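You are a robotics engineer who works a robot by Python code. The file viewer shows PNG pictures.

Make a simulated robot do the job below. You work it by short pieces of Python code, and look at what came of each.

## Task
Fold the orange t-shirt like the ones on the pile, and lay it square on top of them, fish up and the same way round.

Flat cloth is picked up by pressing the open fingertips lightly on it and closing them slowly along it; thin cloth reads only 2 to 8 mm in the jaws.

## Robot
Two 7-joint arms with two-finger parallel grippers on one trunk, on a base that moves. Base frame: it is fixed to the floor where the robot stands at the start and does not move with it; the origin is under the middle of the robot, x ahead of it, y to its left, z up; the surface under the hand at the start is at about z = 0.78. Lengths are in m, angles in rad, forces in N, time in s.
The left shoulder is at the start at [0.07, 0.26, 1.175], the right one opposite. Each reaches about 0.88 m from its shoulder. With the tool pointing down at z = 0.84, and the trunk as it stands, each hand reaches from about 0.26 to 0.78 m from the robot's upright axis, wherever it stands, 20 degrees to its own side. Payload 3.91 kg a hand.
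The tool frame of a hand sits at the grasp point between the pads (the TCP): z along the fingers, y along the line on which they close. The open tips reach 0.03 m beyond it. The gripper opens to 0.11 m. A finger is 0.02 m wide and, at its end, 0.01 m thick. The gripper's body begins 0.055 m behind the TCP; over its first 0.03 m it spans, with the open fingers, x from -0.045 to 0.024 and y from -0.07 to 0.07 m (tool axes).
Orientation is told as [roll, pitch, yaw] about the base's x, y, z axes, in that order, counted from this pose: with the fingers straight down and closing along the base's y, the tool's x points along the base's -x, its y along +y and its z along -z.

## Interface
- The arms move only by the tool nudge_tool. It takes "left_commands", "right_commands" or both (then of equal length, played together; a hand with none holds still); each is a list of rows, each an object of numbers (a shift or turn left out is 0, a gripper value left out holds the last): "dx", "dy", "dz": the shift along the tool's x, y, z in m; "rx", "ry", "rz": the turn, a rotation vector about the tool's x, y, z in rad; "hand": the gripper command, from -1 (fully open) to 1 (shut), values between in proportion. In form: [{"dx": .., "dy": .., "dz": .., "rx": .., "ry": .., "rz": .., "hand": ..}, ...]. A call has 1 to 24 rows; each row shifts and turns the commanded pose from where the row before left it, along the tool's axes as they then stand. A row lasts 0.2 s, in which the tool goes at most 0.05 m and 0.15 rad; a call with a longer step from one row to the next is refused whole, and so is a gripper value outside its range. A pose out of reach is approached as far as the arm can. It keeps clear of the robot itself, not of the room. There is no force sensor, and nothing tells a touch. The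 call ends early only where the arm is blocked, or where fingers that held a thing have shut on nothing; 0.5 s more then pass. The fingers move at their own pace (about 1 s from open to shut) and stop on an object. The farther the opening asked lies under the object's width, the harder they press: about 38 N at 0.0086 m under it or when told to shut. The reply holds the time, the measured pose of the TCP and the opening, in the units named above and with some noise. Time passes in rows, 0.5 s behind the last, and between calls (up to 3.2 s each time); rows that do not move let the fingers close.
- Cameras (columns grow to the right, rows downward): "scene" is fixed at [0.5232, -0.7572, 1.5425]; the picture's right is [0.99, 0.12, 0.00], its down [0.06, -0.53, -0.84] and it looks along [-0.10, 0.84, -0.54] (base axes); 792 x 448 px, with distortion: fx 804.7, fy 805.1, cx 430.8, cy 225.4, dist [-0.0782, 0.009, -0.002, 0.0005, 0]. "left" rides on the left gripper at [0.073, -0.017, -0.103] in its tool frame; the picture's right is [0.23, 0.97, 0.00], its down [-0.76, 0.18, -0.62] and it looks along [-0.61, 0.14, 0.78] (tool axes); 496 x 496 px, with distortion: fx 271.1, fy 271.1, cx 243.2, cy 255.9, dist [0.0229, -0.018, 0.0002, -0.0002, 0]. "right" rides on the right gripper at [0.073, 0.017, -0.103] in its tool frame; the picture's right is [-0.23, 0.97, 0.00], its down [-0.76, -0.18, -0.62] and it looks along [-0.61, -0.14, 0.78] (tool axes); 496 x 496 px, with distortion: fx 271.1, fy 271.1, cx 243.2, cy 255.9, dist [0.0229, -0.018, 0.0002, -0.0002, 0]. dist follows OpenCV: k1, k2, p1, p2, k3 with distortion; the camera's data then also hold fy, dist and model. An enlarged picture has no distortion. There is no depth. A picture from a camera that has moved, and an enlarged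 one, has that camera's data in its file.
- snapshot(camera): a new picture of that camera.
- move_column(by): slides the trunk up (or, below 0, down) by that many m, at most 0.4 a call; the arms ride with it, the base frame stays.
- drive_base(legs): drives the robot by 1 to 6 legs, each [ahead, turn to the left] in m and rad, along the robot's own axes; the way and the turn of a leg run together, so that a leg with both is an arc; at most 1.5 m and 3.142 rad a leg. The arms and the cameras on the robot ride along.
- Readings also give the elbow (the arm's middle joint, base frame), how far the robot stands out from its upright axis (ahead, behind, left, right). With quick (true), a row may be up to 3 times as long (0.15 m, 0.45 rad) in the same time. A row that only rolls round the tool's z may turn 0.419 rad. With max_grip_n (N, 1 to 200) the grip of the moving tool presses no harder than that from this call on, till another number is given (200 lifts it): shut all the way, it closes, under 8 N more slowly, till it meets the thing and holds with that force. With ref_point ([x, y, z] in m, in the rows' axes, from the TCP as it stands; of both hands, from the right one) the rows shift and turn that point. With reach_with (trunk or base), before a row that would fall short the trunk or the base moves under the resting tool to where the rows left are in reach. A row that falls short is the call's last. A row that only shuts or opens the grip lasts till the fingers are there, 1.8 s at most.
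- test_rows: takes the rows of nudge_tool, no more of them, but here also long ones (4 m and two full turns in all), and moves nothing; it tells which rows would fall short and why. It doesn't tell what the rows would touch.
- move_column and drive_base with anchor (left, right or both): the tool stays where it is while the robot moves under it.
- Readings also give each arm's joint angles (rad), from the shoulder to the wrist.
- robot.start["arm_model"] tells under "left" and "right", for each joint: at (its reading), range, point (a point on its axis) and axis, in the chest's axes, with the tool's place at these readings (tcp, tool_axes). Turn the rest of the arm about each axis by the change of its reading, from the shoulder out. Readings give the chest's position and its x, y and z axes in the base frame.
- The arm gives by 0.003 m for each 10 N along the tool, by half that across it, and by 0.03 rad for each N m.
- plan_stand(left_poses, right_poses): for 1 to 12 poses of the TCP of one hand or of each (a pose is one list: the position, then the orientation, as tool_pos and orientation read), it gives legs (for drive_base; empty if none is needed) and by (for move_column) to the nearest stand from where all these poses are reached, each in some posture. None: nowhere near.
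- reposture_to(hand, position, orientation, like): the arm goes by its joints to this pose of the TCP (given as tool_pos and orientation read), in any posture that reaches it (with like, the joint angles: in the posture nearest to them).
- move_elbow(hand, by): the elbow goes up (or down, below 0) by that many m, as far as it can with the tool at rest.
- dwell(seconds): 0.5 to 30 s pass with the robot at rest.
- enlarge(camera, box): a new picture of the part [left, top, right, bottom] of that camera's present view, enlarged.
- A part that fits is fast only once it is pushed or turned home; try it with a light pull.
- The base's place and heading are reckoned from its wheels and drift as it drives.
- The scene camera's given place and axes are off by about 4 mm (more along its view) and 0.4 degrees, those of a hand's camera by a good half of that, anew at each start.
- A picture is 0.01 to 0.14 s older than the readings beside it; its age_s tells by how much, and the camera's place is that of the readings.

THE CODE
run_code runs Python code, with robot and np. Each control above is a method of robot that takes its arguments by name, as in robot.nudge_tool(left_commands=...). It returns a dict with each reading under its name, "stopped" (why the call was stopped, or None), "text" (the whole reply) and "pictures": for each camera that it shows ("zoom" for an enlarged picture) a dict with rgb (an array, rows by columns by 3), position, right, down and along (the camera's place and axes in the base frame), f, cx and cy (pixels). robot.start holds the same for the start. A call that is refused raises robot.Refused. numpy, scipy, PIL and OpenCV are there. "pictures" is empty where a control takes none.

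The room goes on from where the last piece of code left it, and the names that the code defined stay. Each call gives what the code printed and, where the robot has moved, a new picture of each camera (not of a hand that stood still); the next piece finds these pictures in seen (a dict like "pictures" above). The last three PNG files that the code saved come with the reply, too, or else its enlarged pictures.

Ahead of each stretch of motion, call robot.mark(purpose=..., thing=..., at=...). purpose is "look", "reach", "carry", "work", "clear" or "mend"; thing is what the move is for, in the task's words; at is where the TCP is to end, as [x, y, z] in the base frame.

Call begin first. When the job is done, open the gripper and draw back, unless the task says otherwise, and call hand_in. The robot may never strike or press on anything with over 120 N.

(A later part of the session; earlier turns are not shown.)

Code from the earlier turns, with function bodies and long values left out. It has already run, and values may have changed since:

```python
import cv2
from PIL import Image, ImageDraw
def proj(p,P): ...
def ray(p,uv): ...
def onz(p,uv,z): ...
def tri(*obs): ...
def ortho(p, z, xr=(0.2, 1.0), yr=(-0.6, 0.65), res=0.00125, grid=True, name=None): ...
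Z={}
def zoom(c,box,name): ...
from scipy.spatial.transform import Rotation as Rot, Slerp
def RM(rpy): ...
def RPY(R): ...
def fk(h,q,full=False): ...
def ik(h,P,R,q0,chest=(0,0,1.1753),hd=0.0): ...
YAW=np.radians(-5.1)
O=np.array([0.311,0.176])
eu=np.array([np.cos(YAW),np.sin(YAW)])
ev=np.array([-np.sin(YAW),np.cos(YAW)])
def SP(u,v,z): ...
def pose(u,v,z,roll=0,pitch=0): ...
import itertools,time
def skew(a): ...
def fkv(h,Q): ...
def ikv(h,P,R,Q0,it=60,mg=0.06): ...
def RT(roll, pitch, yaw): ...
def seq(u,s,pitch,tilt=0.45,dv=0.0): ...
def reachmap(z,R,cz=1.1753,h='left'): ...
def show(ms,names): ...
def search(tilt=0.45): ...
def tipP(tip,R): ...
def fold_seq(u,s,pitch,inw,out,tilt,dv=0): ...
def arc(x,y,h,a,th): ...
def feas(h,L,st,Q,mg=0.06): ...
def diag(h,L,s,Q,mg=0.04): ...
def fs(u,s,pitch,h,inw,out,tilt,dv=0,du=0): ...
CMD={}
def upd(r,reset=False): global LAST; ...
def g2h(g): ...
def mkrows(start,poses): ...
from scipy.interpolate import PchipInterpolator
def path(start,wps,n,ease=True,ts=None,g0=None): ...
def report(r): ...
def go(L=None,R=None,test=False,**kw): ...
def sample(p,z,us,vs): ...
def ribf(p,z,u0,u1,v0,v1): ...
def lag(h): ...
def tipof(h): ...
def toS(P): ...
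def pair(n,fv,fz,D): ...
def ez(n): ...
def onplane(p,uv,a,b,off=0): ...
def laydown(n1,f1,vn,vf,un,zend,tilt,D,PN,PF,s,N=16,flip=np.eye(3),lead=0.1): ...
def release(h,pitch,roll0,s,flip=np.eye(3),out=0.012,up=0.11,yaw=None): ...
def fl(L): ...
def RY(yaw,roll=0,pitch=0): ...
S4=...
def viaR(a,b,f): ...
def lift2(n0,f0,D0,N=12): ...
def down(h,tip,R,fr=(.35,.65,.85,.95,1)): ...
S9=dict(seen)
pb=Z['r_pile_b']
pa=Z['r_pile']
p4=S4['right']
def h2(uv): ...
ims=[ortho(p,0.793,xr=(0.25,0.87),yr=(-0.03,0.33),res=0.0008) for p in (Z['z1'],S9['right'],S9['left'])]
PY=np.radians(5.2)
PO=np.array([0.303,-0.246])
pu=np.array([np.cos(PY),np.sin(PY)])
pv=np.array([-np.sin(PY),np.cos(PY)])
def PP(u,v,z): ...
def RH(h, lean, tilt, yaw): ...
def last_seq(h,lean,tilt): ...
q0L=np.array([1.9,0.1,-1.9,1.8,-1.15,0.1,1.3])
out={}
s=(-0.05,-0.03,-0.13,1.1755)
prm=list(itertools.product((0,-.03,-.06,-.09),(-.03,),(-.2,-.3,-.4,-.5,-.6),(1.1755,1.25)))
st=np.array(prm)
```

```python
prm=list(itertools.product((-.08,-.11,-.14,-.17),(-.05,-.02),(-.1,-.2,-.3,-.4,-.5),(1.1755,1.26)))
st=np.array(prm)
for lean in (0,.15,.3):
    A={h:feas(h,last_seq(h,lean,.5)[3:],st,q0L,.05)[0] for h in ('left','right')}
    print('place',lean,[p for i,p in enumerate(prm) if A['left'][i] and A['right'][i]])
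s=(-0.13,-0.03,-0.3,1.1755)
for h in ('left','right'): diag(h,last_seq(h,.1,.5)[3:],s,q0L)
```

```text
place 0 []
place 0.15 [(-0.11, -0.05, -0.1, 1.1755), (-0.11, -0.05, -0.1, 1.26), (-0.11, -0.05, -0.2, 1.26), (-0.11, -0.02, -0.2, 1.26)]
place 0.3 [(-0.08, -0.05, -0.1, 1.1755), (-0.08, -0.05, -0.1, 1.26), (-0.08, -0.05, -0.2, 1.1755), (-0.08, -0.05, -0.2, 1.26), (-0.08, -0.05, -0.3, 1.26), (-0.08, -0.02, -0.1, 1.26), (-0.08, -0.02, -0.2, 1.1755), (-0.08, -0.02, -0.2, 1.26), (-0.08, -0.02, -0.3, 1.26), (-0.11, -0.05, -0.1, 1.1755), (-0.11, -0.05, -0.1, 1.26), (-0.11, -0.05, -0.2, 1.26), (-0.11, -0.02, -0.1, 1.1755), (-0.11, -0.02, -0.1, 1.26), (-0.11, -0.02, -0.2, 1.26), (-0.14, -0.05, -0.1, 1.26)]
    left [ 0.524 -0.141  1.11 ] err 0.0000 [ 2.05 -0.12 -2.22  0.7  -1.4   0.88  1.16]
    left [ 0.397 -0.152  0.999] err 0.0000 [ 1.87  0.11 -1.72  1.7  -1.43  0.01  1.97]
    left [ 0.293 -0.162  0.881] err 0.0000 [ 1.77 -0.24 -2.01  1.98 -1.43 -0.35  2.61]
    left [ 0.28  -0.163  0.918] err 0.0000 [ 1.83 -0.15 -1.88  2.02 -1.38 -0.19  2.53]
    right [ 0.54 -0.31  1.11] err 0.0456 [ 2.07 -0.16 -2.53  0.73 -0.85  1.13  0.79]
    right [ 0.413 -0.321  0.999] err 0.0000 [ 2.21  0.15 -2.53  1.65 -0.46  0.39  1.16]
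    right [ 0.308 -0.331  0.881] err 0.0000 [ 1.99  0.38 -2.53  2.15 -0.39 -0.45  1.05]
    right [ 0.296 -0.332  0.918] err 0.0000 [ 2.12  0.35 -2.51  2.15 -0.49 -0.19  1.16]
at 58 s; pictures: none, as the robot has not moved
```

```python
prm=list(itertools.product((-.15,-.16,-.17,-.18,-.19,-.2),(-.70,-.74,-.78,-.82,-.86),(1.1755,1.22)))
st=np.array([list(arc(0.0797,0.0103,0.718,a,t))+[z] for a,t,z in prm])
out={}
for h in ('left','right'):
    for lean in (.2,.3,.4,.5):
        out[h,lean]=feas(h,last_seq(h,lean,.45),st,q0L,.05)[0]
for i,p in enumerate(prm):
    a=[l for l in (.2,.3,.4,.5) if out['left',l][i]];b=[l for l in (.2,.3,.4,.5) if out['right',l][i]]
    if a and b: print(p,np.round(st[i],3),a,b)
```

```text
(-0.15, -0.7, 1.22) [-0.057 -0.043  0.018  1.22 ] [0.4, 0.5] [0.4, 0.5]
(-0.15, -0.74, 1.1755) [-0.058 -0.04  -0.022  1.176] [0.4, 0.5] [0.5]
(-0.15, -0.74, 1.22) [-0.058 -0.04  -0.022  1.22 ] [0.4, 0.5] [0.4, 0.5]
(-0.15, -0.78, 1.1755) [-0.059 -0.037 -0.062  1.176] [0.4, 0.5] [0.4, 0.5]
(-0.15, -0.78, 1.22) [-0.059 -0.037 -0.062  1.22 ] [0.4, 0.5] [0.4, 0.5]
(-0.15, -0.82, 1.1755) [-0.059 -0.034 -0.102  1.176] [0.4, 0.5] [0.4, 0.5]
(-0.15, -0.82, 1.22) [-0.059 -0.034 -0.102  1.22 ] [0.4, 0.5] [0.4, 0.5]
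(-0.15, -0.86, 1.1755) [-0.06  -0.031 -0.142  1.176] [0.4, 0.5] [0.5]
(-0.15, -0.86, 1.22) [-0.06  -0.031 -0.142  1.22 ] [0.4, 0.5] [0.5]
(-0.16, -0.7, 1.1755) [-0.067 -0.046  0.018  1.176] [0.4, 0.5] [0.5]
(-0.16, -0.7, 1.22) [-0.067 -0.046  0.018  1.22 ] [0.4, 0.5] [0.4, 0.5]
(-0.16, -0.74, 1.1755) [-0.067 -0.043 -0.022  1.176] [0.4, 0.5] [0.5]
(-0.16, -0.74, 1.22) [-0.067 -0.043 -0.022  1.22 ] [0.3, 0.4, 0.5] [0.3, 0.4, 0.5]
(-0.16, -0.78, 1.1755) [-0.068 -0.04  -0.062  1.176] [0.3, 0.4, 0.5] [0.4, 0.5]
(-0.16, -0.78, 1.22) [-0.068 -0.04  -0.062  1.22 ] [0.3, 0.4, 0.5] [0.4, 0.5]
(-0.16, -0.82, 1.1755) [-0.069 -0.037 -0.102  1.176] [0.3, 0.4, 0.5] [0.4, 0.5]
(-0.16, -0.82, 1.22) [-0.069 -0.037 -0.102  1.22 ] [0.3, 0.4, 0.5] [0.5]
(-0.16, -0.86, 1.1755) [-0.069 -0.034 -0.142  1.176] [0.3, 0.4, 0.5] [0.5]
(-0.17, -0.7, 1.1755) [-0.076 -0.05   0.018  1.176] [0.3, 0.4, 0.5] [0.5]
(-0.17, -0.7, 1.22) [-0.076 -0.05   0.018  1.22 ] [0.3, 0.4, 0.5] [0.4, 0.5]
(-0.17, -0.74, 1.1755) [-0.076 -0.046 -0.022  1.176] [0.3, 0.4, 0.5] [0.4, 0.5]
(-0.17, -0.74, 1.22) [-0.076 -0.046 -0.022  1.22 ] [0.3, 0.4, 0.5] [0.4, 0.5]
(-0.17, -0.78, 1.1755) [-0.077 -0.043 -0.062  1.176] [0.3, 0.4, 0.5] [0.4, 0.5]
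(-0.17, -0.78, 1.22) [-0.077 -0.043 -0.062  1.22 ] [0.3, 0.4, 0.5] [0.5]
(-0.17, -0.82, 1.1755) [-0.078 -0.04  -0.102  1.176] [0.3, 0.4, 0.5] [0.5]
(-0.17, -0.82, 1.22) [-0.078 -0.04  -0.102  1.22 ] [0.3, 0.4, 0.5] [0.5]
(-0.18, -0.7, 1.1755) [-0.085 -0.053  0.018  1.176] [0.3, 0.4, 0.5] [0.4, 0.5]
(-0.18, -0.7, 1.22) [-0.085 -0.053  0.018  1.22 ] [0.3, 0.4, 0.5] [0.3, 0.4, 0.5]
(-0.18, -0.74, 1.1755) [-0.086 -0.05  -0.022  1.176] [0.3, 0.4, 0.5] [0.4, 0.5]
(-0.18, -0.74, 1.22) [-0.086 -0.05  -0.022  1.22 ] [0.3, 0.4, 0.5] [0.4, 0.5]
(-0.18, -0.78, 1.1755) [-0.086 -0.046 -0.062  1.176] [0.3, 0.4, 0.5] [0.4, 0.5]
(-0.18, -0.78, 1.22) [-0.086 -0.046 -0.062  1.22 ] [0.2, 0.3, 0.4, 0.5] [0.5]
(-0.18, -0.82, 1.1755) [-0.087 -0.043 -0.102  1.176] [0.2, 0.3, 0.4, 0.5] [0.5]
(-0.19, -0.7, 1.1755) [-0.094 -0.057  0.018  1.176] [0.3, 0.4, 0.5] [0.4, 0.5]
(-0.19, -0.7, 1.22) [-0.094 -0.057  0.018  1.22 ] [0.2, 0.3, 0.4, 0.5] [0.4, 0.5]
(-0.19, -0.74, 1.1755) [-0.095 -0.053 -0.022  1.176] [0.2, 0.3, 0.4, 0.5] [0.4, 0.5]
(-0.19, -0.74, 1.22) [-0.095 -0.053 -0.022  1.22 ] [0.2, 0.3, 0.4, 0.5] [0.5]
(-0.19, -0.78, 1.1755) [-0.096 -0.049 -0.062  1.176] [0.2, 0.3, 0.4, 0.5] [0.5]
(-0.2, -0.7, 1.1755) [-0.103 -0.06   0.018  1.176] [0.2, 0.3, 0.4, 0.5] [0.4, 0.5]
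(-0.2, -0.7, 1.22) [-0.103 -0.06   0.018  1.22 ] [0.2, 0.3, 0.4, 0.5] [0.4, 0.5]
(-0.2, -0.74, 1.1755) [-0.104 -0.056 -0.022  1.176] [0.2, 0.3, 0.4, 0.5] [0.4, 0.5]
(-0.2, -0.74, 1.22) [-0.104 -0.056 -0.022  1.22 ] [0.2, 0.3, 0.4, 0.5] [0.5]
(-0.2, -0.78, 1.1755) [-0.105 -0.053 -0.062  1.176] [0.2, 0.3, 0.4, 0.5] [0.5]
at 58 s; pictures: none, as the robot has not moved
```

```python
LEAN=0.42
robot.mark(purpose='reach',thing='orange t-shirt, middle of the strip at both edges',at=[0.567,0.227,0.85])
r=robot.drive_base(legs=[[-0.17,-0.76]]);upd(r,True);print(r['text'])
```

```text
clock: 60.9
left_tool_pos: [0.2724, -0.051, 0.9358]
left_orientation: [-0.002, -0.002, 2.276]
left_finger_gap: 0.0598
left_joint angles: [1.906, -0.035, -1.841, 2.166, -1.155, 0.126, -0.202]
left_elbow: [0.362, 0.148, 1.292]
right_tool_pos: [0.5464, -0.3781, 0.9364]
right_orientation: [0.002, 0.405, 2.281]
right_finger_gap: 0.0598
right_joint angles: [1.888, 0.377, -2.189, 1.475, -1.229, -0.045, 0.304]
right_elbow: [0.319, -0.444, 1.272]
trunk travel left (down, up): [-0.686, 0.254]
robot x, y, heading: [-0.0759, -0.044, -0.052]
stands out: [0.68, 0.28, 0.32, 0.46]
chest position: [-0.0779, -0.046, 1.1763]
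chest axes: [[0.9985, -0.0544, -0.0005], [0.0544, 0.9985, -0.0001], [0.0005, 0.0001, 1.0]]
at 61 s; pictures: scene, right, left
```

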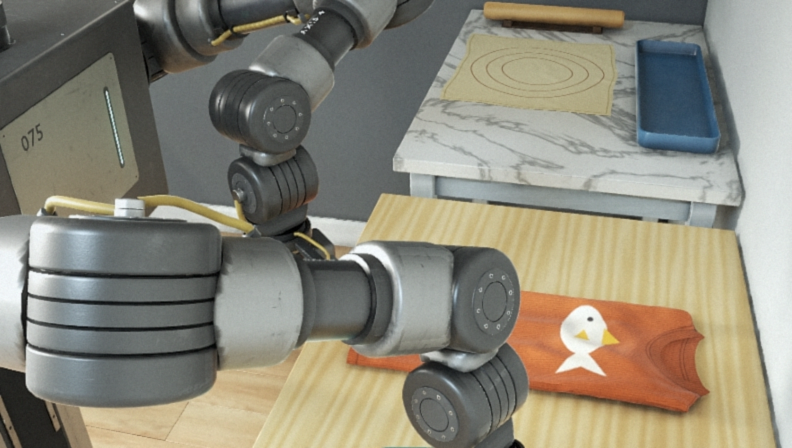

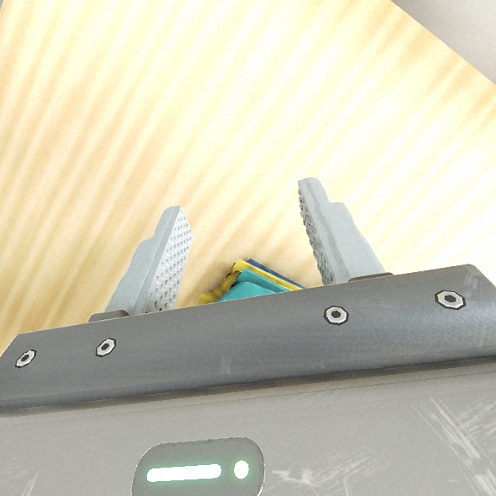

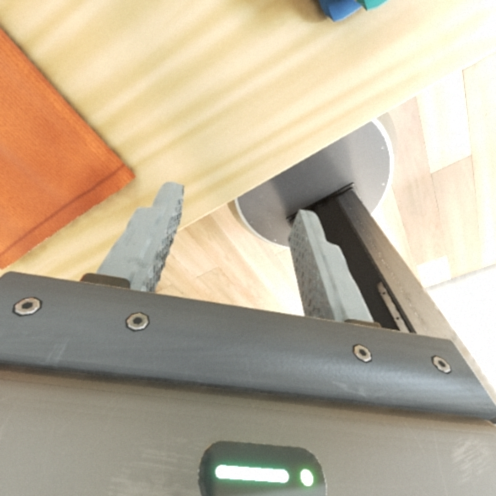

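```python
S10=dict(seen)
print('hemR now',np.round(toS(onz(S10['left'],[(134,176)],.788)[0]),4),'before 0.0126 -0.1198')
RL=RH('left',LEAN,0,YAW);RR=RH('right',LEAN,0,YAW)
G3=0.045;uM=.250;vL,vR=.058,-.100
hl_=(tipP(SP(uM,vL,.83),RL),RL,G3);hr_=(tipP(SP(uM,vR,.83),RR),RR,G3)
L=path(CMD['left'],[(np.array([.42,.15,.95]),viaR(CMD['left'][1],RL,.47),.052),(hl_[0]+[-.012,0.005,0.04],viaR(CMD['left'][1],RL,.87),G3),hl_],20,ts=[0,.47,.86,1],g0=.06,ease=False)
R_=path(CMD['right'],[(np.array([.55,-.17,.955]),viaR(CMD['right'][1],RR,.55),.052),(hr_[0]+[0,-.02,0.04],viaR(CMD['right'][1],RR,.95),G3),hr_],20,ts=[0,.45,.84,1],g0=.06,ease=True)
t=go(L,R_,test=True)
t2=go(L[3::4]+last_seq('left',LEAN,.45),R_[3::4]+last_seq('right',LEAN,.45),test=True)
```

```text
hemR now [ 0.0134 -0.1251  0.788 ] before 0.0126 -0.1198
every row is in reach
every row is in reach
at 61 s; pictures: scene
```

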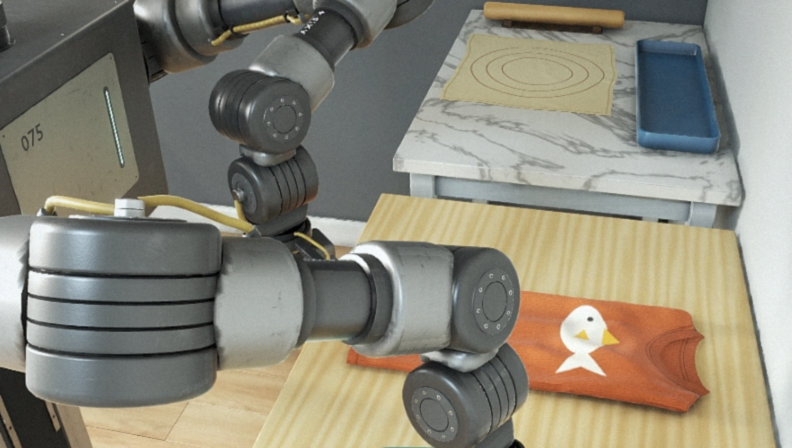

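```python
robot.mark(purpose='reach',thing='orange t-shirt, middle of the strip at both edges',at=[float(x) for x in hl_[0]])
r=go(L,R_)
P11={c:robot.snapshot(camera=c)['pictures'][c] for c in ('left','right')}
def orthoS(p,z,ur,vr,res=0.0006,F=None):
    F=F or (O,eu,ev)
    us=np.arange(ur[1],ur[0],-res);vs=np.arange(vr[1],vr[0],-res);U,V=np.meshgrid(us,vs,indexing='ij')
    P=np.stack([F[0][0]+U*F[1][0]+V*F[2][0],F[0][1]+U*F[1][1]+V*F[2][1],np.full_like(U,z)],-1)
    uv=np.clip(proj(p,P),-1e4,1e4).astype(np.float32)
    I=Image.fromarray(cv2.remap(p['rgb'],uv[...,0],uv[...,1],cv2.INTER_CUBIC));D=ImageDraw.Draw(I,'RGBA')
    for x in np.arange(np.ceil(ur[0]/.05)*.05,ur[1],.05):
        y=(ur[1]-x)/res;D.line([(0,y),(len(vs),y)],fill=(0,0,255,60));D.text((2,y-10),'%.2f'%x,fill=(0,0,255,255))
    for x in np.arange(np.ceil(vr[0]/.05)*.05,vr[1],.05):
        y=(vr[1]-x)/res;D.line([(y,0),(y,len(us))],fill=(0,0,255,60));D.text((y+2,2),'%.2f'%x,fill=(0,0,255,255))
    return np.array(I)
Image.fromarray(np.hstack([orthoS(P11[c],.792,(-0.02,.53),(-.2,.16),.0007) for c in ('left','right')])).save('cmp1.png')
```

```text
t 66.1 stopped None chest [-0.0781, -0.0459, 1.1783]
  left [0.567, 0.2247, 0.8571] err [ 0.0007  0.001  -0.0003] [-0.002, -0.421, -1.662] gap 0.0446 q [1.55, 0.604, -1.854, 1.065, -1.105, 0.503, 0.504]
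  right [0.5501, 0.0423, 0.8575] err [0.0001 0.0003 0.0001] [-0.002, -0.421, 1.485] gap 0.0457 q [1.501, -0.281, -1.857, 0.609, -0.99, 0.403, 1.059]
at 66 s; pictures: scene, right, left, cmp1.png
```

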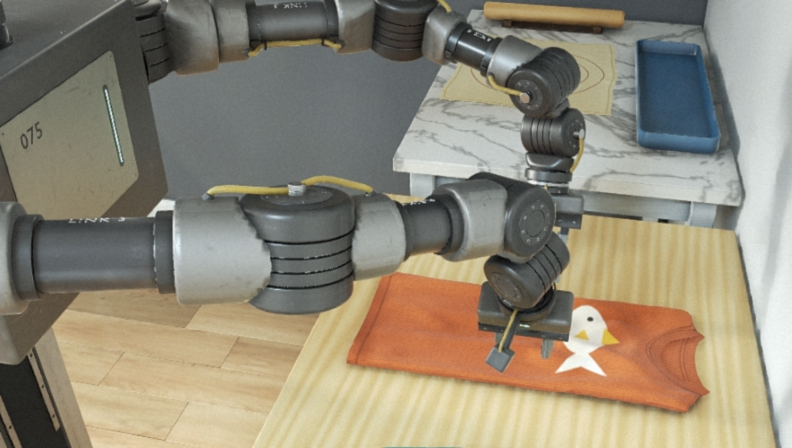

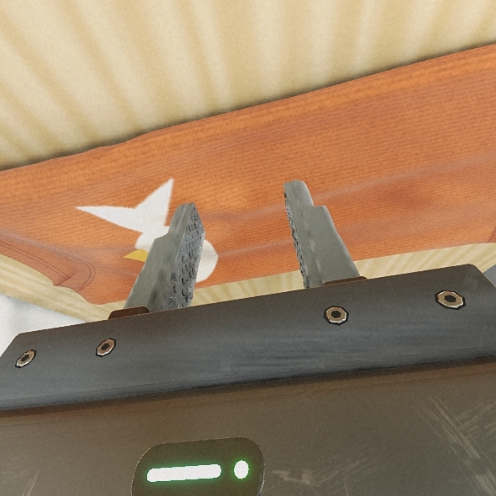

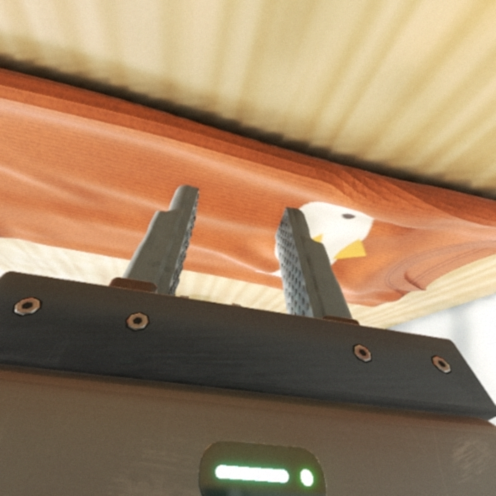

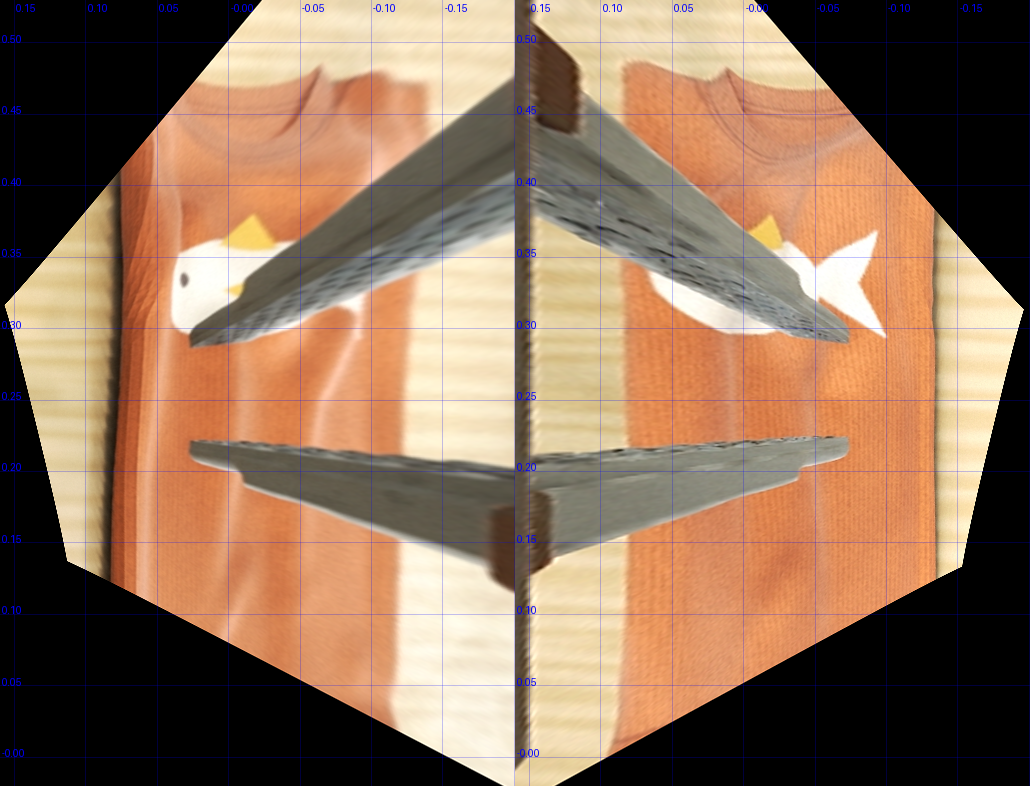

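```python
vL,vR=.054,-.106
b={h:lag(h) for h in CMD}
robot.mark(purpose='reach',thing='orange t-shirt, middle of the strip at both edges',at=[float(x) for x in tipP(SP(uM,vL,.785),RL)])
fr=(.25,.5,.72,.87,.96,1)
r=go(down('left',SP(uM,vL,.785),RL,fr),down('right',SP(uM,vR,.785),RR,fr))
pr={h:lag(h)-b[h] for h in CMD};print(pr)
if all(0.0012<v<0.0055 for v in pr.values()):
    robot.mark(purpose='work',thing='orange t-shirt, pinch the half fold line',at=[float(x) for x in CMD['left'][0]])
    gs=[.038,.031,.024,.017,0.0]
    r=go([(CMD['left'][0],RL,g) for g in gs],[(CMD['right'][0],RR,g) for g in gs])
zoom('right',[140,110,340,310],'z1');zoom('left',[140,100,340,300],'z2')
```

```text
t 67.9 stopped None chest [-0.0796, -0.0461, 1.1784]
  left [0.5663, 0.2205, 0.815] err [0.0004 0.0008 0.0026] [0.002, -0.422, -1.658] gap 0.0446 q [1.468, 0.572, -1.855, 1.0, -1.044, 0.487, 0.483]
  right [0.5496, 0.0366, 0.8154] err [0.0001 0.0006 0.003 ] [-0.005, -0.426, 1.487] gap 0.0443 q [1.421, -0.305, -1.916, 0.517, -0.927, 0.429, 1.018]
{'left': np.float64(0.0028999999999999027), 'right': np.float64(0.0028999999999999027)}
t 75.0 stopped None chest [-0.0795, -0.0463, 1.1783]
  left [0.5663, 0.22, 0.8151] err [0.0004 0.0003 0.0027] [0.007, -0.422, -1.667] gap 0.0079 q [1.468, 0.574, -1.855, 1.004, -1.042, 0.485, 0.478]
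  right [0.5495, 0.0361, 0.8155] err [-0.      0.0001  0.0031] [-0.007, -0.424, 1.482] gap 0.005 q [1.421, -0.298, -1.902, 0.531, -0.932, 0.41, 1.019]
at 75 s; pictures: scene, right, left, z1.png, z2.png
```

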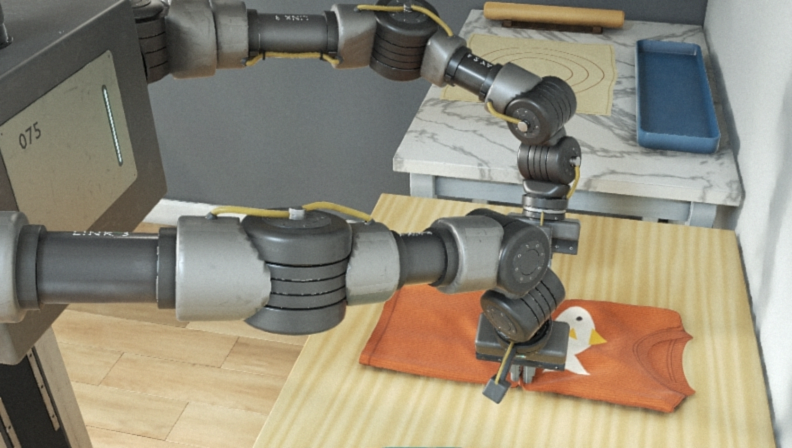

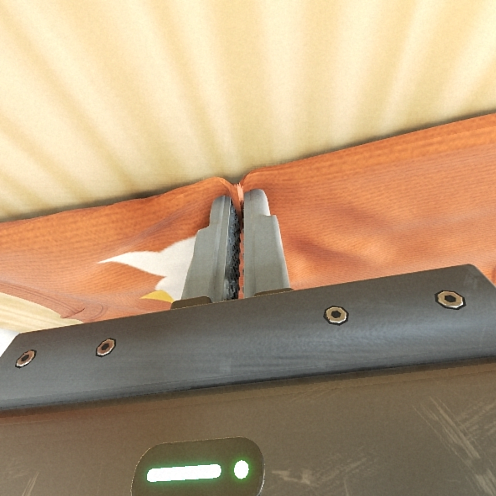

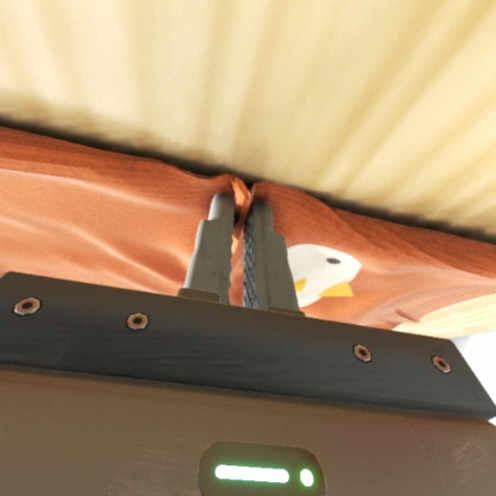

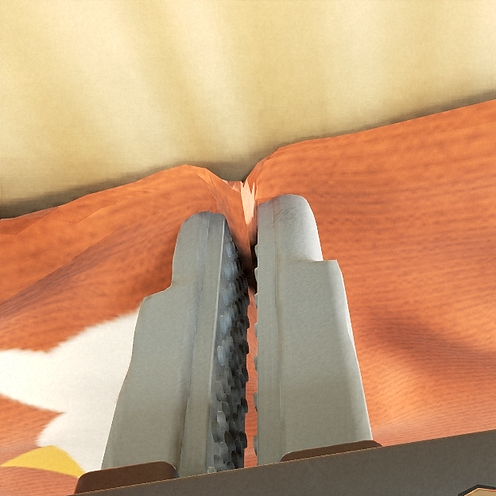

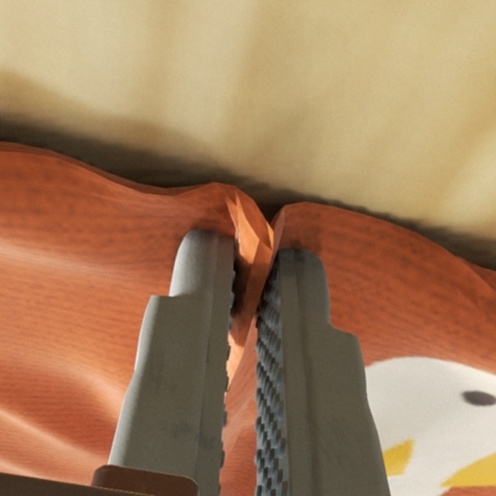

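```python
l0=tipof('left');r0=tipof('right');print(toS(l0),toS(r0))
ev3=np.r_[ev,0]
robot.mark(purpose='work',thing='orange t-shirt, lift by the middle to fold it in half',at=[float(x) for x in tipP(l0+[0,0,.29],RL)])
L=[(tipP(l0+[0,0,.10*s]+ev3*.001*s,RL),RL) for s in ez(7)];R_=[(tipP(r0+[0,0,.10*s]-ev3*.001*s,RR),RR) for s in ez(7)]
r=go(L,R_)
zoom('right',[100,40,400,340],'z1');zoom('left',[90,40,390,340],'z2');zoom('scene',[360,220,720,448],'z3')
```

```text
[0.25  0.054 0.785] [ 0.25  -0.106  0.785]
t 76.8 stopped None chest [-0.0784, -0.0459, 1.1756]
  left [0.5666, 0.2216, 0.9122] err [ 0.0006  0.0009 -0.0002] [0.004, -0.421, -1.665] gap 0.0076 q [1.66, 0.625, -1.854, 1.134, -1.171, 0.529, 0.55]
  right [0.5485, 0.0352, 0.913] err [-0.0009  0.0002  0.0006] [-0.003, -0.422, 1.48] gap 0.005 q [1.59, -0.213, -1.738, 0.742, -1.089, 0.351, 1.091]
at 77 s; pictures: scene, right, left, z1.png, z2.png, z3.png
```

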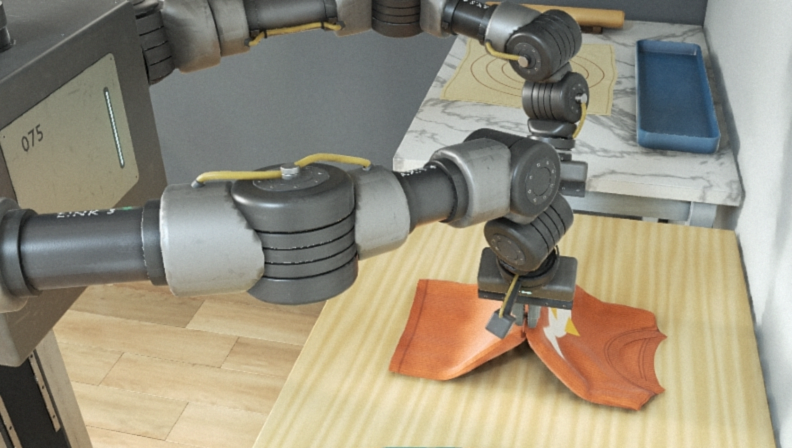

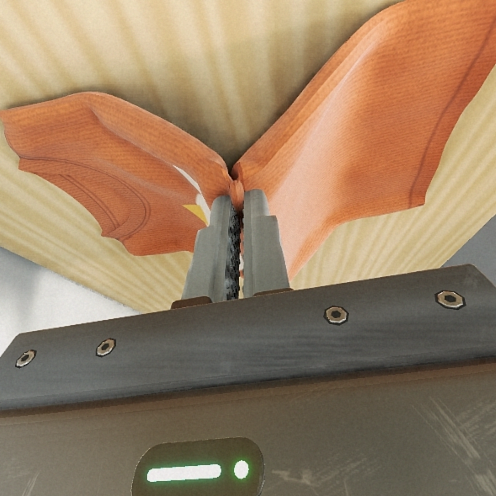

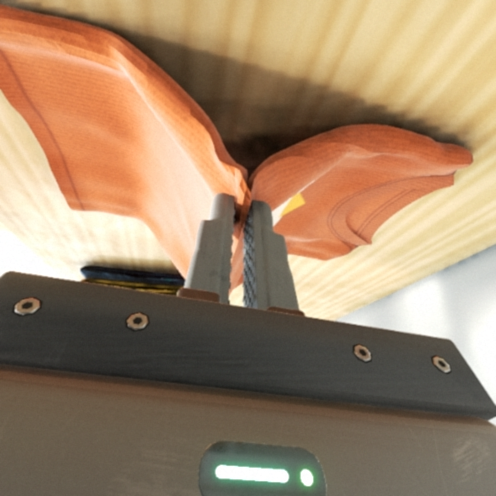

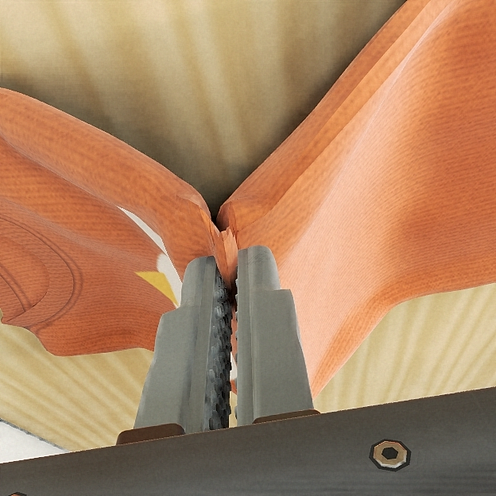

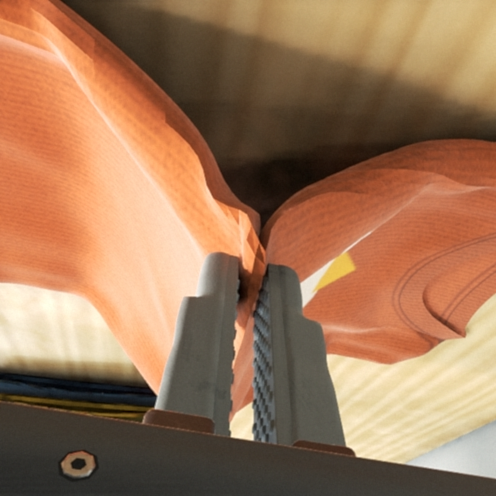

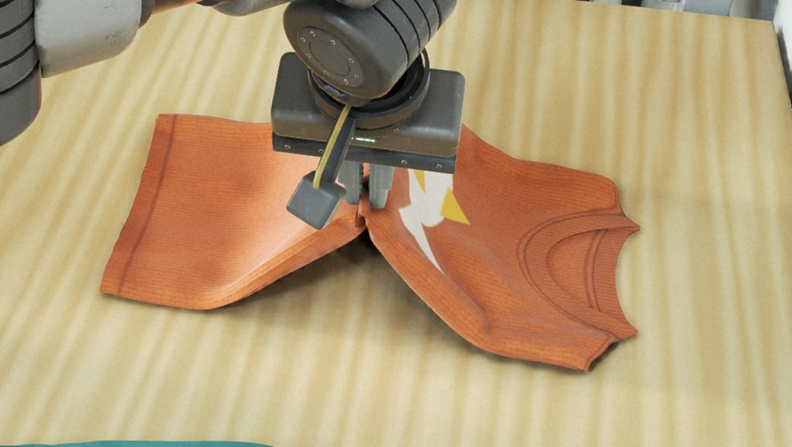

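```python
l1=tipof('left');r1=tipof('right')
L=[(tipP(l1+[0,0,.19*s],RL),RL) for s in ez(13)];R_=[(tipP(r1+[0,0,.19*s],RR),RR) for s in ez(13)]
r=go(L,R_)
zoom('scene',[380,190,700,400],'z3');zoom('right',[140,40,340,240],'z1');zoom('left',[140,40,340,240],'z2')
```

```text
t 80.1 stopped None chest [-0.0782, -0.0458, 1.1754]
  left [0.5665, 0.2214, 1.1024] err [0.0005 0.0007 0.    ] [0.004, -0.421, -1.667] gap 0.0076 q [2.087, 0.518, -2.131, 1.075, -1.29, 0.895, 0.565]
  right [0.5489, 0.0351, 1.1028] err [-0.0005  0.0001  0.0004] [-0.002, -0.419, 1.482] gap 0.005 q [1.972, -0.284, -1.904, 0.649, -1.164, 0.798, 1.189]
at 81 s; pictures: scene, right, left, z3.png, z1.png, z2.png
```

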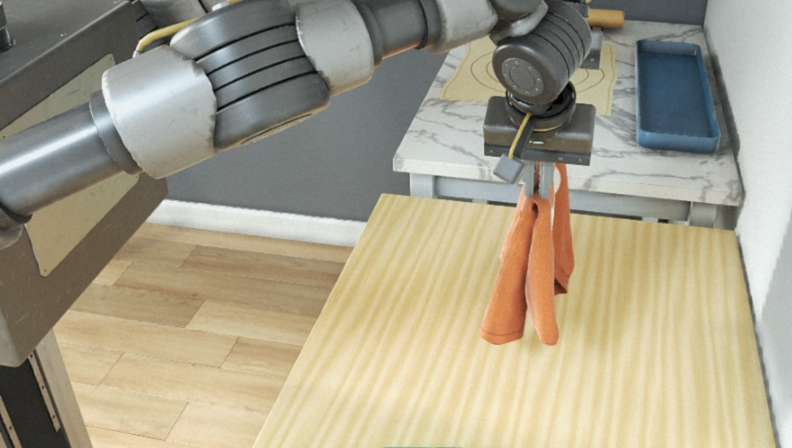

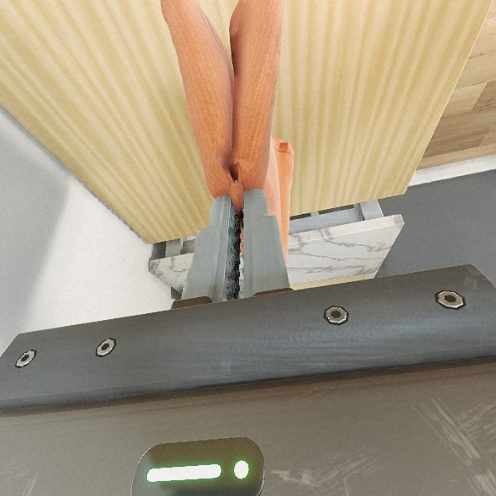

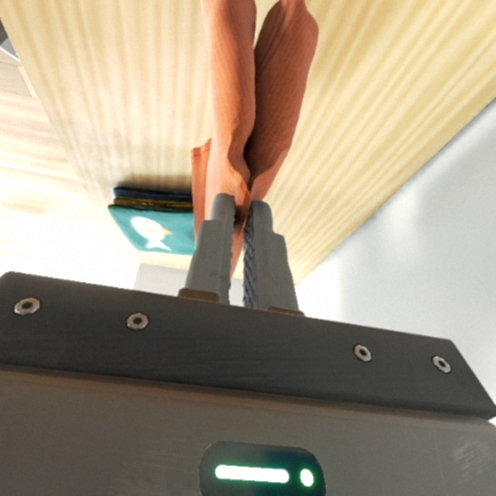

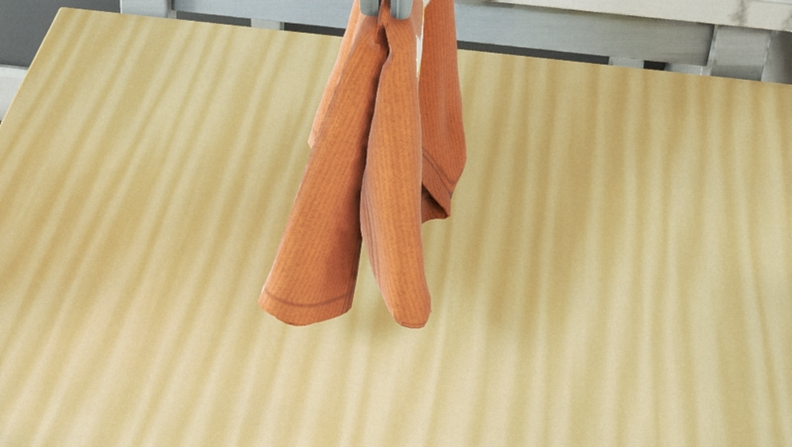

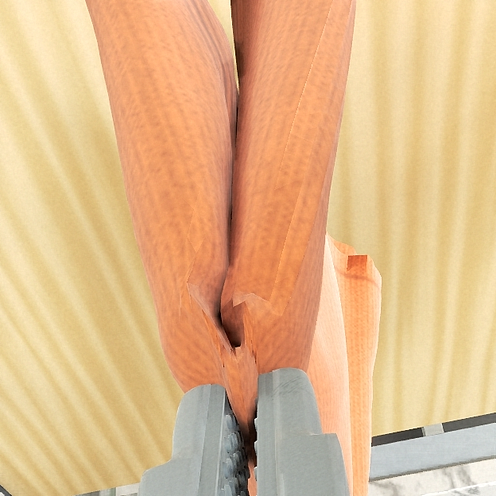

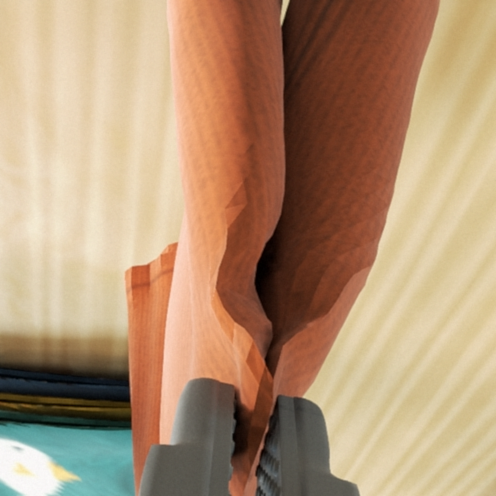

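```python
S12=dict(seen);sz=Z['z3']
X,e=tri((sz,(259,303)),(Z['z2'],(126,271)));print('hem right corner',np.round(toS(X),3),e)
for z in (0.85,0.865,0.88):
    print(z,[np.round(toS(x)[:2],3).tolist() for x in onz(sz,[(259,303),(275,319),(298,325),(330,319),(351,308),(395,320),(412,328),(428,320),(450,215),(466,160),(309,143)],z)])
zoom('left',[90,150,210,270],'z1');zoom('scene',[470,270,590,360],'z2')
for nm,uv,z in (('nearL',(108,207),.832),('eye',(141,224),.837)):
    P=onz(S12['left'],[uv],z)[0];print(nm,np.round(P,3))
FP=(PO,pu,pv)
Image.fromarray(orthoS(Z['z1'],.837,(-.06,.3),(-.15,.17),.0006,FP)).save('cmp1.png')
```

```text
hem right corner [ 0.189 -0.107  0.862] [2.1043995079081586, 2.247730675574258]
0.85 [[0.185, -0.093], [0.197, -0.106], [0.212, -0.108], [0.231, -0.099], [0.243, -0.086], [0.271, -0.091], [0.282, -0.097], [0.291, -0.087], [0.297, 0.024], [0.304, 0.091], [0.193, 0.09]]
0.865 [[0.188, -0.11], [0.2, -0.123], [0.214, -0.126], [0.232, -0.116], [0.244, -0.103], [0.271, -0.109], [0.282, -0.114], [0.291, -0.105], [0.297, 0.004], [0.304, 0.07], [0.195, 0.068]]
0.88 [[0.19, -0.128], [0.202, -0.141], [0.216, -0.143], [0.234, -0.134], [0.245, -0.121], [0.272, -0.127], [0.282, -0.132], [0.291, -0.123], [0.297, -0.016], [0.304, 0.048], [0.197, 0.046]]
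nearL [ 0.298 -0.163  0.832]
eye [ 0.359 -0.205  0.837]
at 81 s; pictures: z1.png, z2.png, cmp1.png
```

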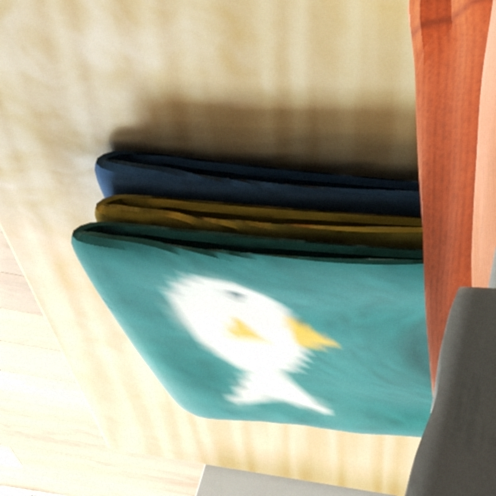

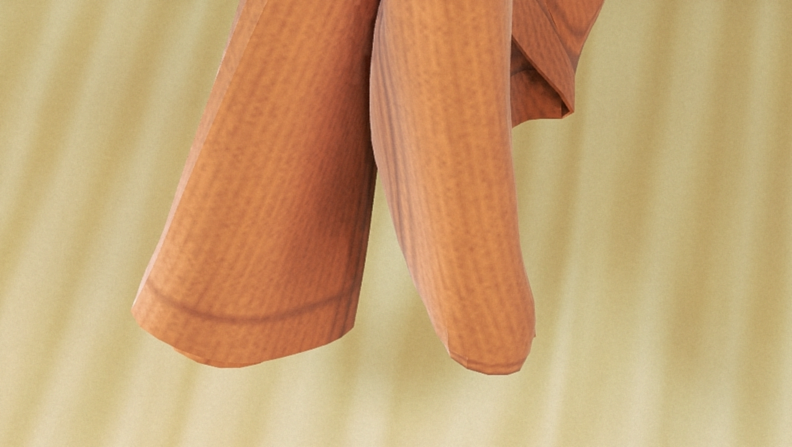

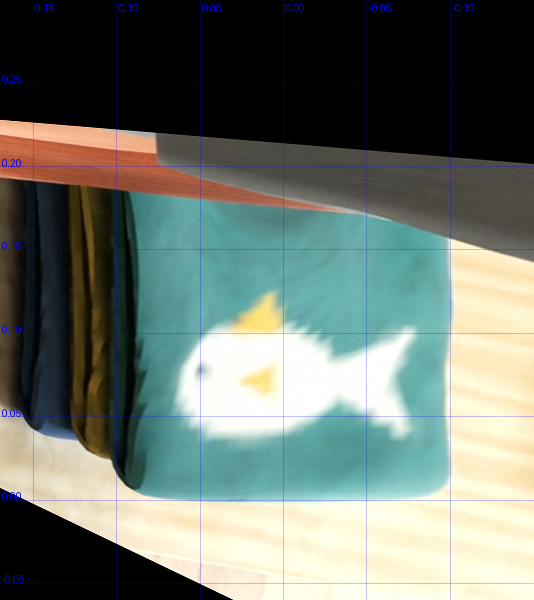

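```python
HS=0.081;VC=-0.003
def both(c,yaw,tilt):
    e=np.array([-np.sin(yaw),np.cos(yaw),0]);out=[]
    for h,s in (('left',1),('right',-1)):
        R=RH(h,LEAN,tilt,yaw);out.append((tipP(np.array(c)+s*HS*e,R),R))
    return out
c0=(tipof('left')+tipof('right'))/2;print(c0,np.linalg.norm(tipof('left')-tipof('right')))
def carry(uE,zE,N=20):
    cE=PP(uE,VC,zE);L=[];R_=[]
    for t in ez(N):
        c=c0+(cE-c0)*np.array([min(1,t*1.5),t,np.clip((t-.35)/.65,0,1)**1.5])
        a,b_=both(c,YAW+(PY-YAW)*min(1,t*1.2),0);L.append(a);R_.append(b_)
    return L,R_
lay=[(.222,1.024,.05),(.16,1.006,.15),(.10,.966,.27),(.05,.915,.37),(.022,.872,.44),(.012,.856,.46)]
for uE in (.305,.29,.275):
    L,R_=carry(uE,1.03,8)
    for u,z,tl in lay:
        a,b_=both(PP(u,VC,z),PY,tl);L.append(a);R_.append(b_)
    print(uE);t=go(L,R_,test=True)
    if 'every row' in t['text']: break
```

```text
[0.55769901 0.12787936 1.075     ] 0.16199999999999995
0.305
every row is in reach
at 81 s; pictures: scene
```

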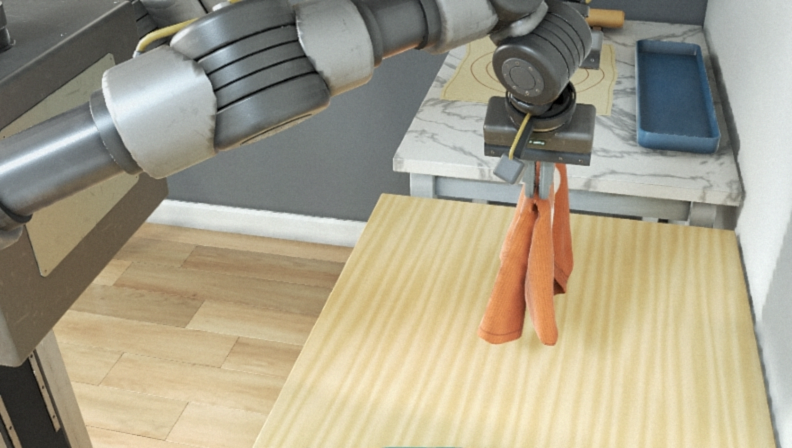

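```python
cE=PP(.307,VC,1.03);L=[];R_=[]
for t in ez(20):
    c=c0+(cE-c0)*np.array([min(1,t*1.4),min(1,t*1.06),np.clip((t-.5)/.5,0,1)**1.6])
    a,b_=both(c,YAW+(PY-YAW)*min(1,t*1.2),0);L.append(a);R_.append(b_)
robot.mark(purpose='carry',thing='orange t-shirt, onto the pile',at=[float(x) for x in both(PP(.012,VC,.856),PY,.46)[0][0]])
t=go(L,R_,test=True)
if 'every row' in t['text']:
    r=go(L,R_)
    P13={c:robot.snapshot(camera=c)['pictures'][c] for c in ('left','right')}
    Image.fromarray(np.hstack([orthoS(P13[c],.835,(-.06,.4),(-.17,.17),.0007,FP) for c in ('left','right')])).save('cmp1.png')
```

```text
every row is in reach
t 85.8 stopped None chest [-0.0782, -0.0463, 1.1754]
  left [0.601, -0.1282, 1.0572] err [ 0.0004  0.0001 -0.0002] [0.0, -0.422, -1.484] gap 0.0076 q [1.88, -0.218, -2.08, 0.552, -1.049, 0.873, 1.185]
  right [0.617, -0.3146, 1.0572] err [-0.0005 -0.0006 -0.0002] [0.0, -0.415, 1.658] gap 0.005 q [1.92, 0.14, -2.555, 0.597, -0.853, 1.332, 0.693]
at 86 s; pictures: scene, right, left, cmp1.png
```

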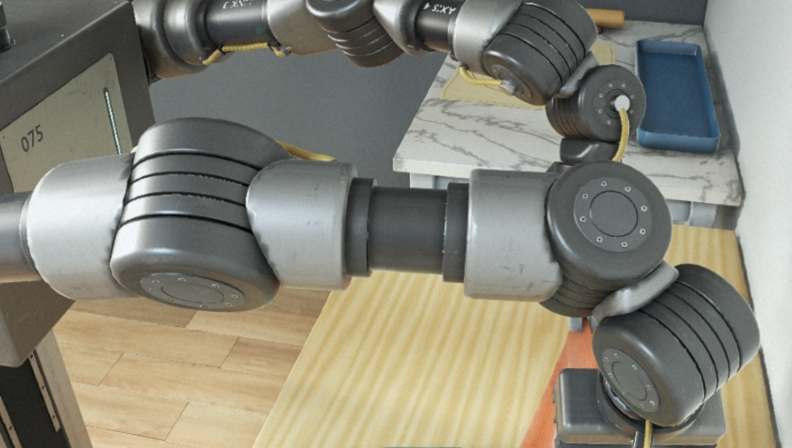

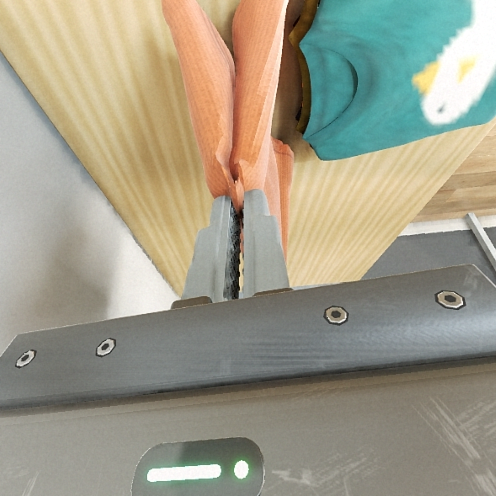

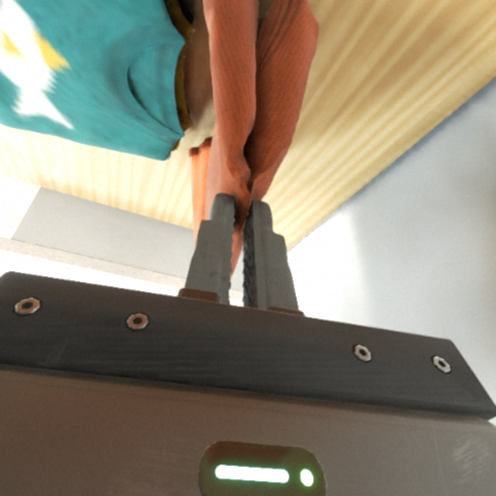

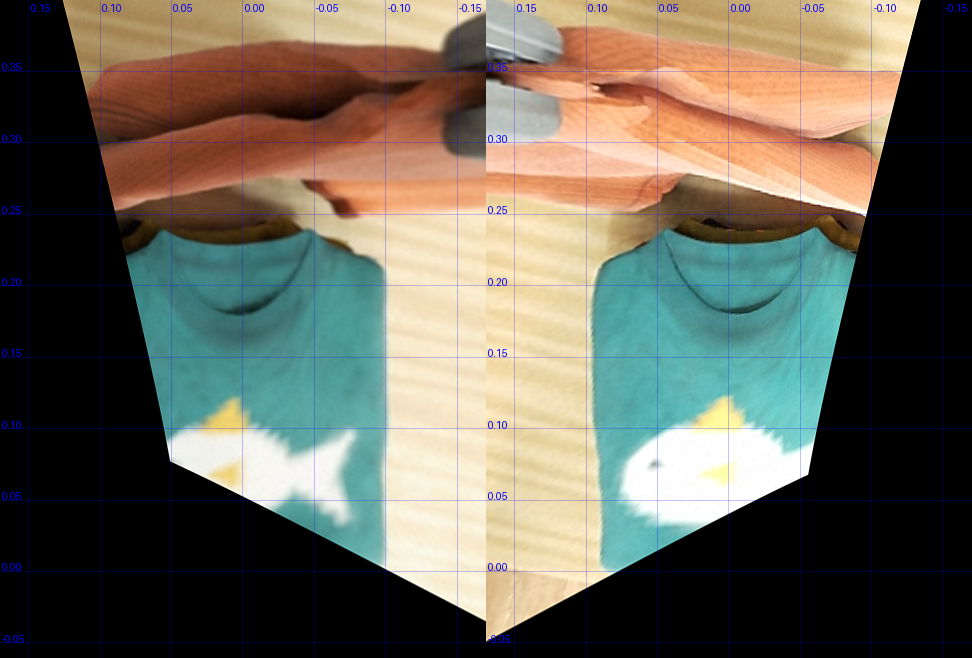

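```python
key=np.array([(.307,1.03,0),(.222,1.023,.05),(.16,1.002,.15),(.10,.962,.27),(.05,.912,.37),(.022,.872,.44),(.011,.856,.46)])
sarc=np.r_[0,np.cumsum(np.linalg.norm(np.diff(key[:,:2],axis=0),axis=1))];fk_=PchipInterpolator(sarc,key)
def layrows(s0,s1,N):
    L=[];R_=[]
    for t in ez(N):
        u,z,tl=fk_(s0+(s1-s0)*t);a,b_=both(PP(u,VC,z),PY,tl);L.append(a);R_.append(b_)
    return L,R_
L,R_=layrows(0,.195,13)
t=go(L,R_,test=True)
if 'every row' in t['text']: r=go(L,R_)
```

```text
every row is in reach
t 89.3 stopped None chest [-0.0784, -0.0465, 1.1754]
  left [0.4107, -0.1453, 1.0058] err [ 0.0003  0.0003 -0.0001] [0.243, -0.41, -1.578] gap 0.0076 q [1.778, 0.084, -1.59, 1.82, -1.182, -0.136, 1.85]
  right [0.4269, -0.3312, 1.0063] err [-0.0004  0.0001  0.0004] [-0.242, -0.408, 1.756] gap 0.005 q [1.979, 0.901, -1.944, 1.958, -0.953, 0.293, 0.958]
at 89 s; pictures: scene, right, left
```

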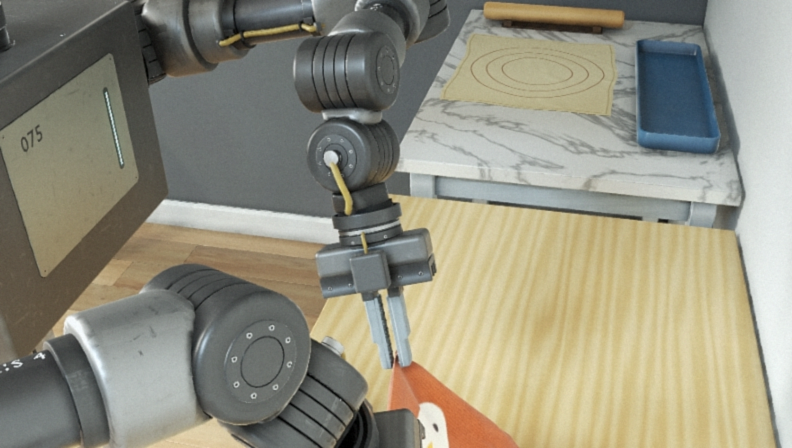

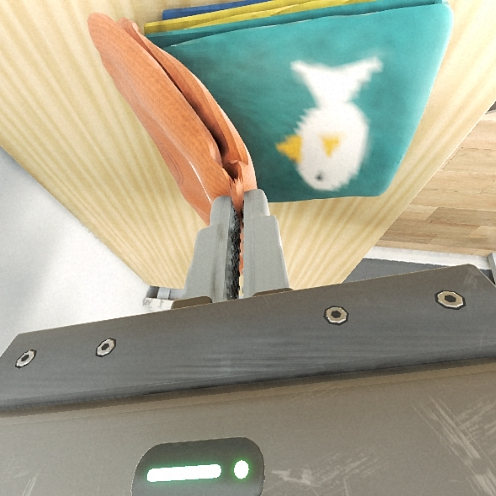

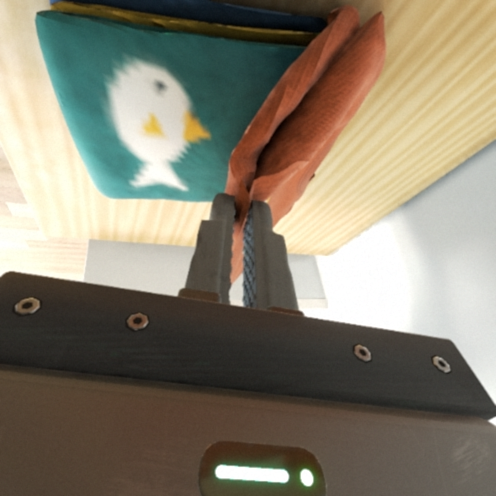

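```python
L,R_=layrows(.195,sarc[-1],12)
t=go(L,R_,test=True)
if 'every row' in t['text']:
    r=go(L,R_)
    P14={c:robot.snapshot(camera=c)['pictures'][c] for c in ('left','right')}
    Image.fromarray(np.hstack([orthoS(P14[c],.845,(-.06,.32),(-.17,.17),.0007,FP) for c in ('left','right')])).save('cmp1.png')
```

```text
every row is in reach
t 92.7 stopped None chest [-0.0782, -0.0462, 1.1753]
  left [0.294, -0.1553, 0.881] err [0.0003 0.0009 0.0005] [0.499, -0.375, -1.677] gap 0.0076 q [1.679, -0.265, -1.93, 2.128, -1.29, -0.719, 2.442]
  right [0.3104, -0.342, 0.8809] err [-0.0002 -0.0001  0.0004] [-0.499, -0.377, 1.855] gap 0.005 q [1.649, 1.216, -2.059, 2.384, -0.613, -0.33, 0.675]
at 93 s; pictures: scene, right, left, cmp1.png
```

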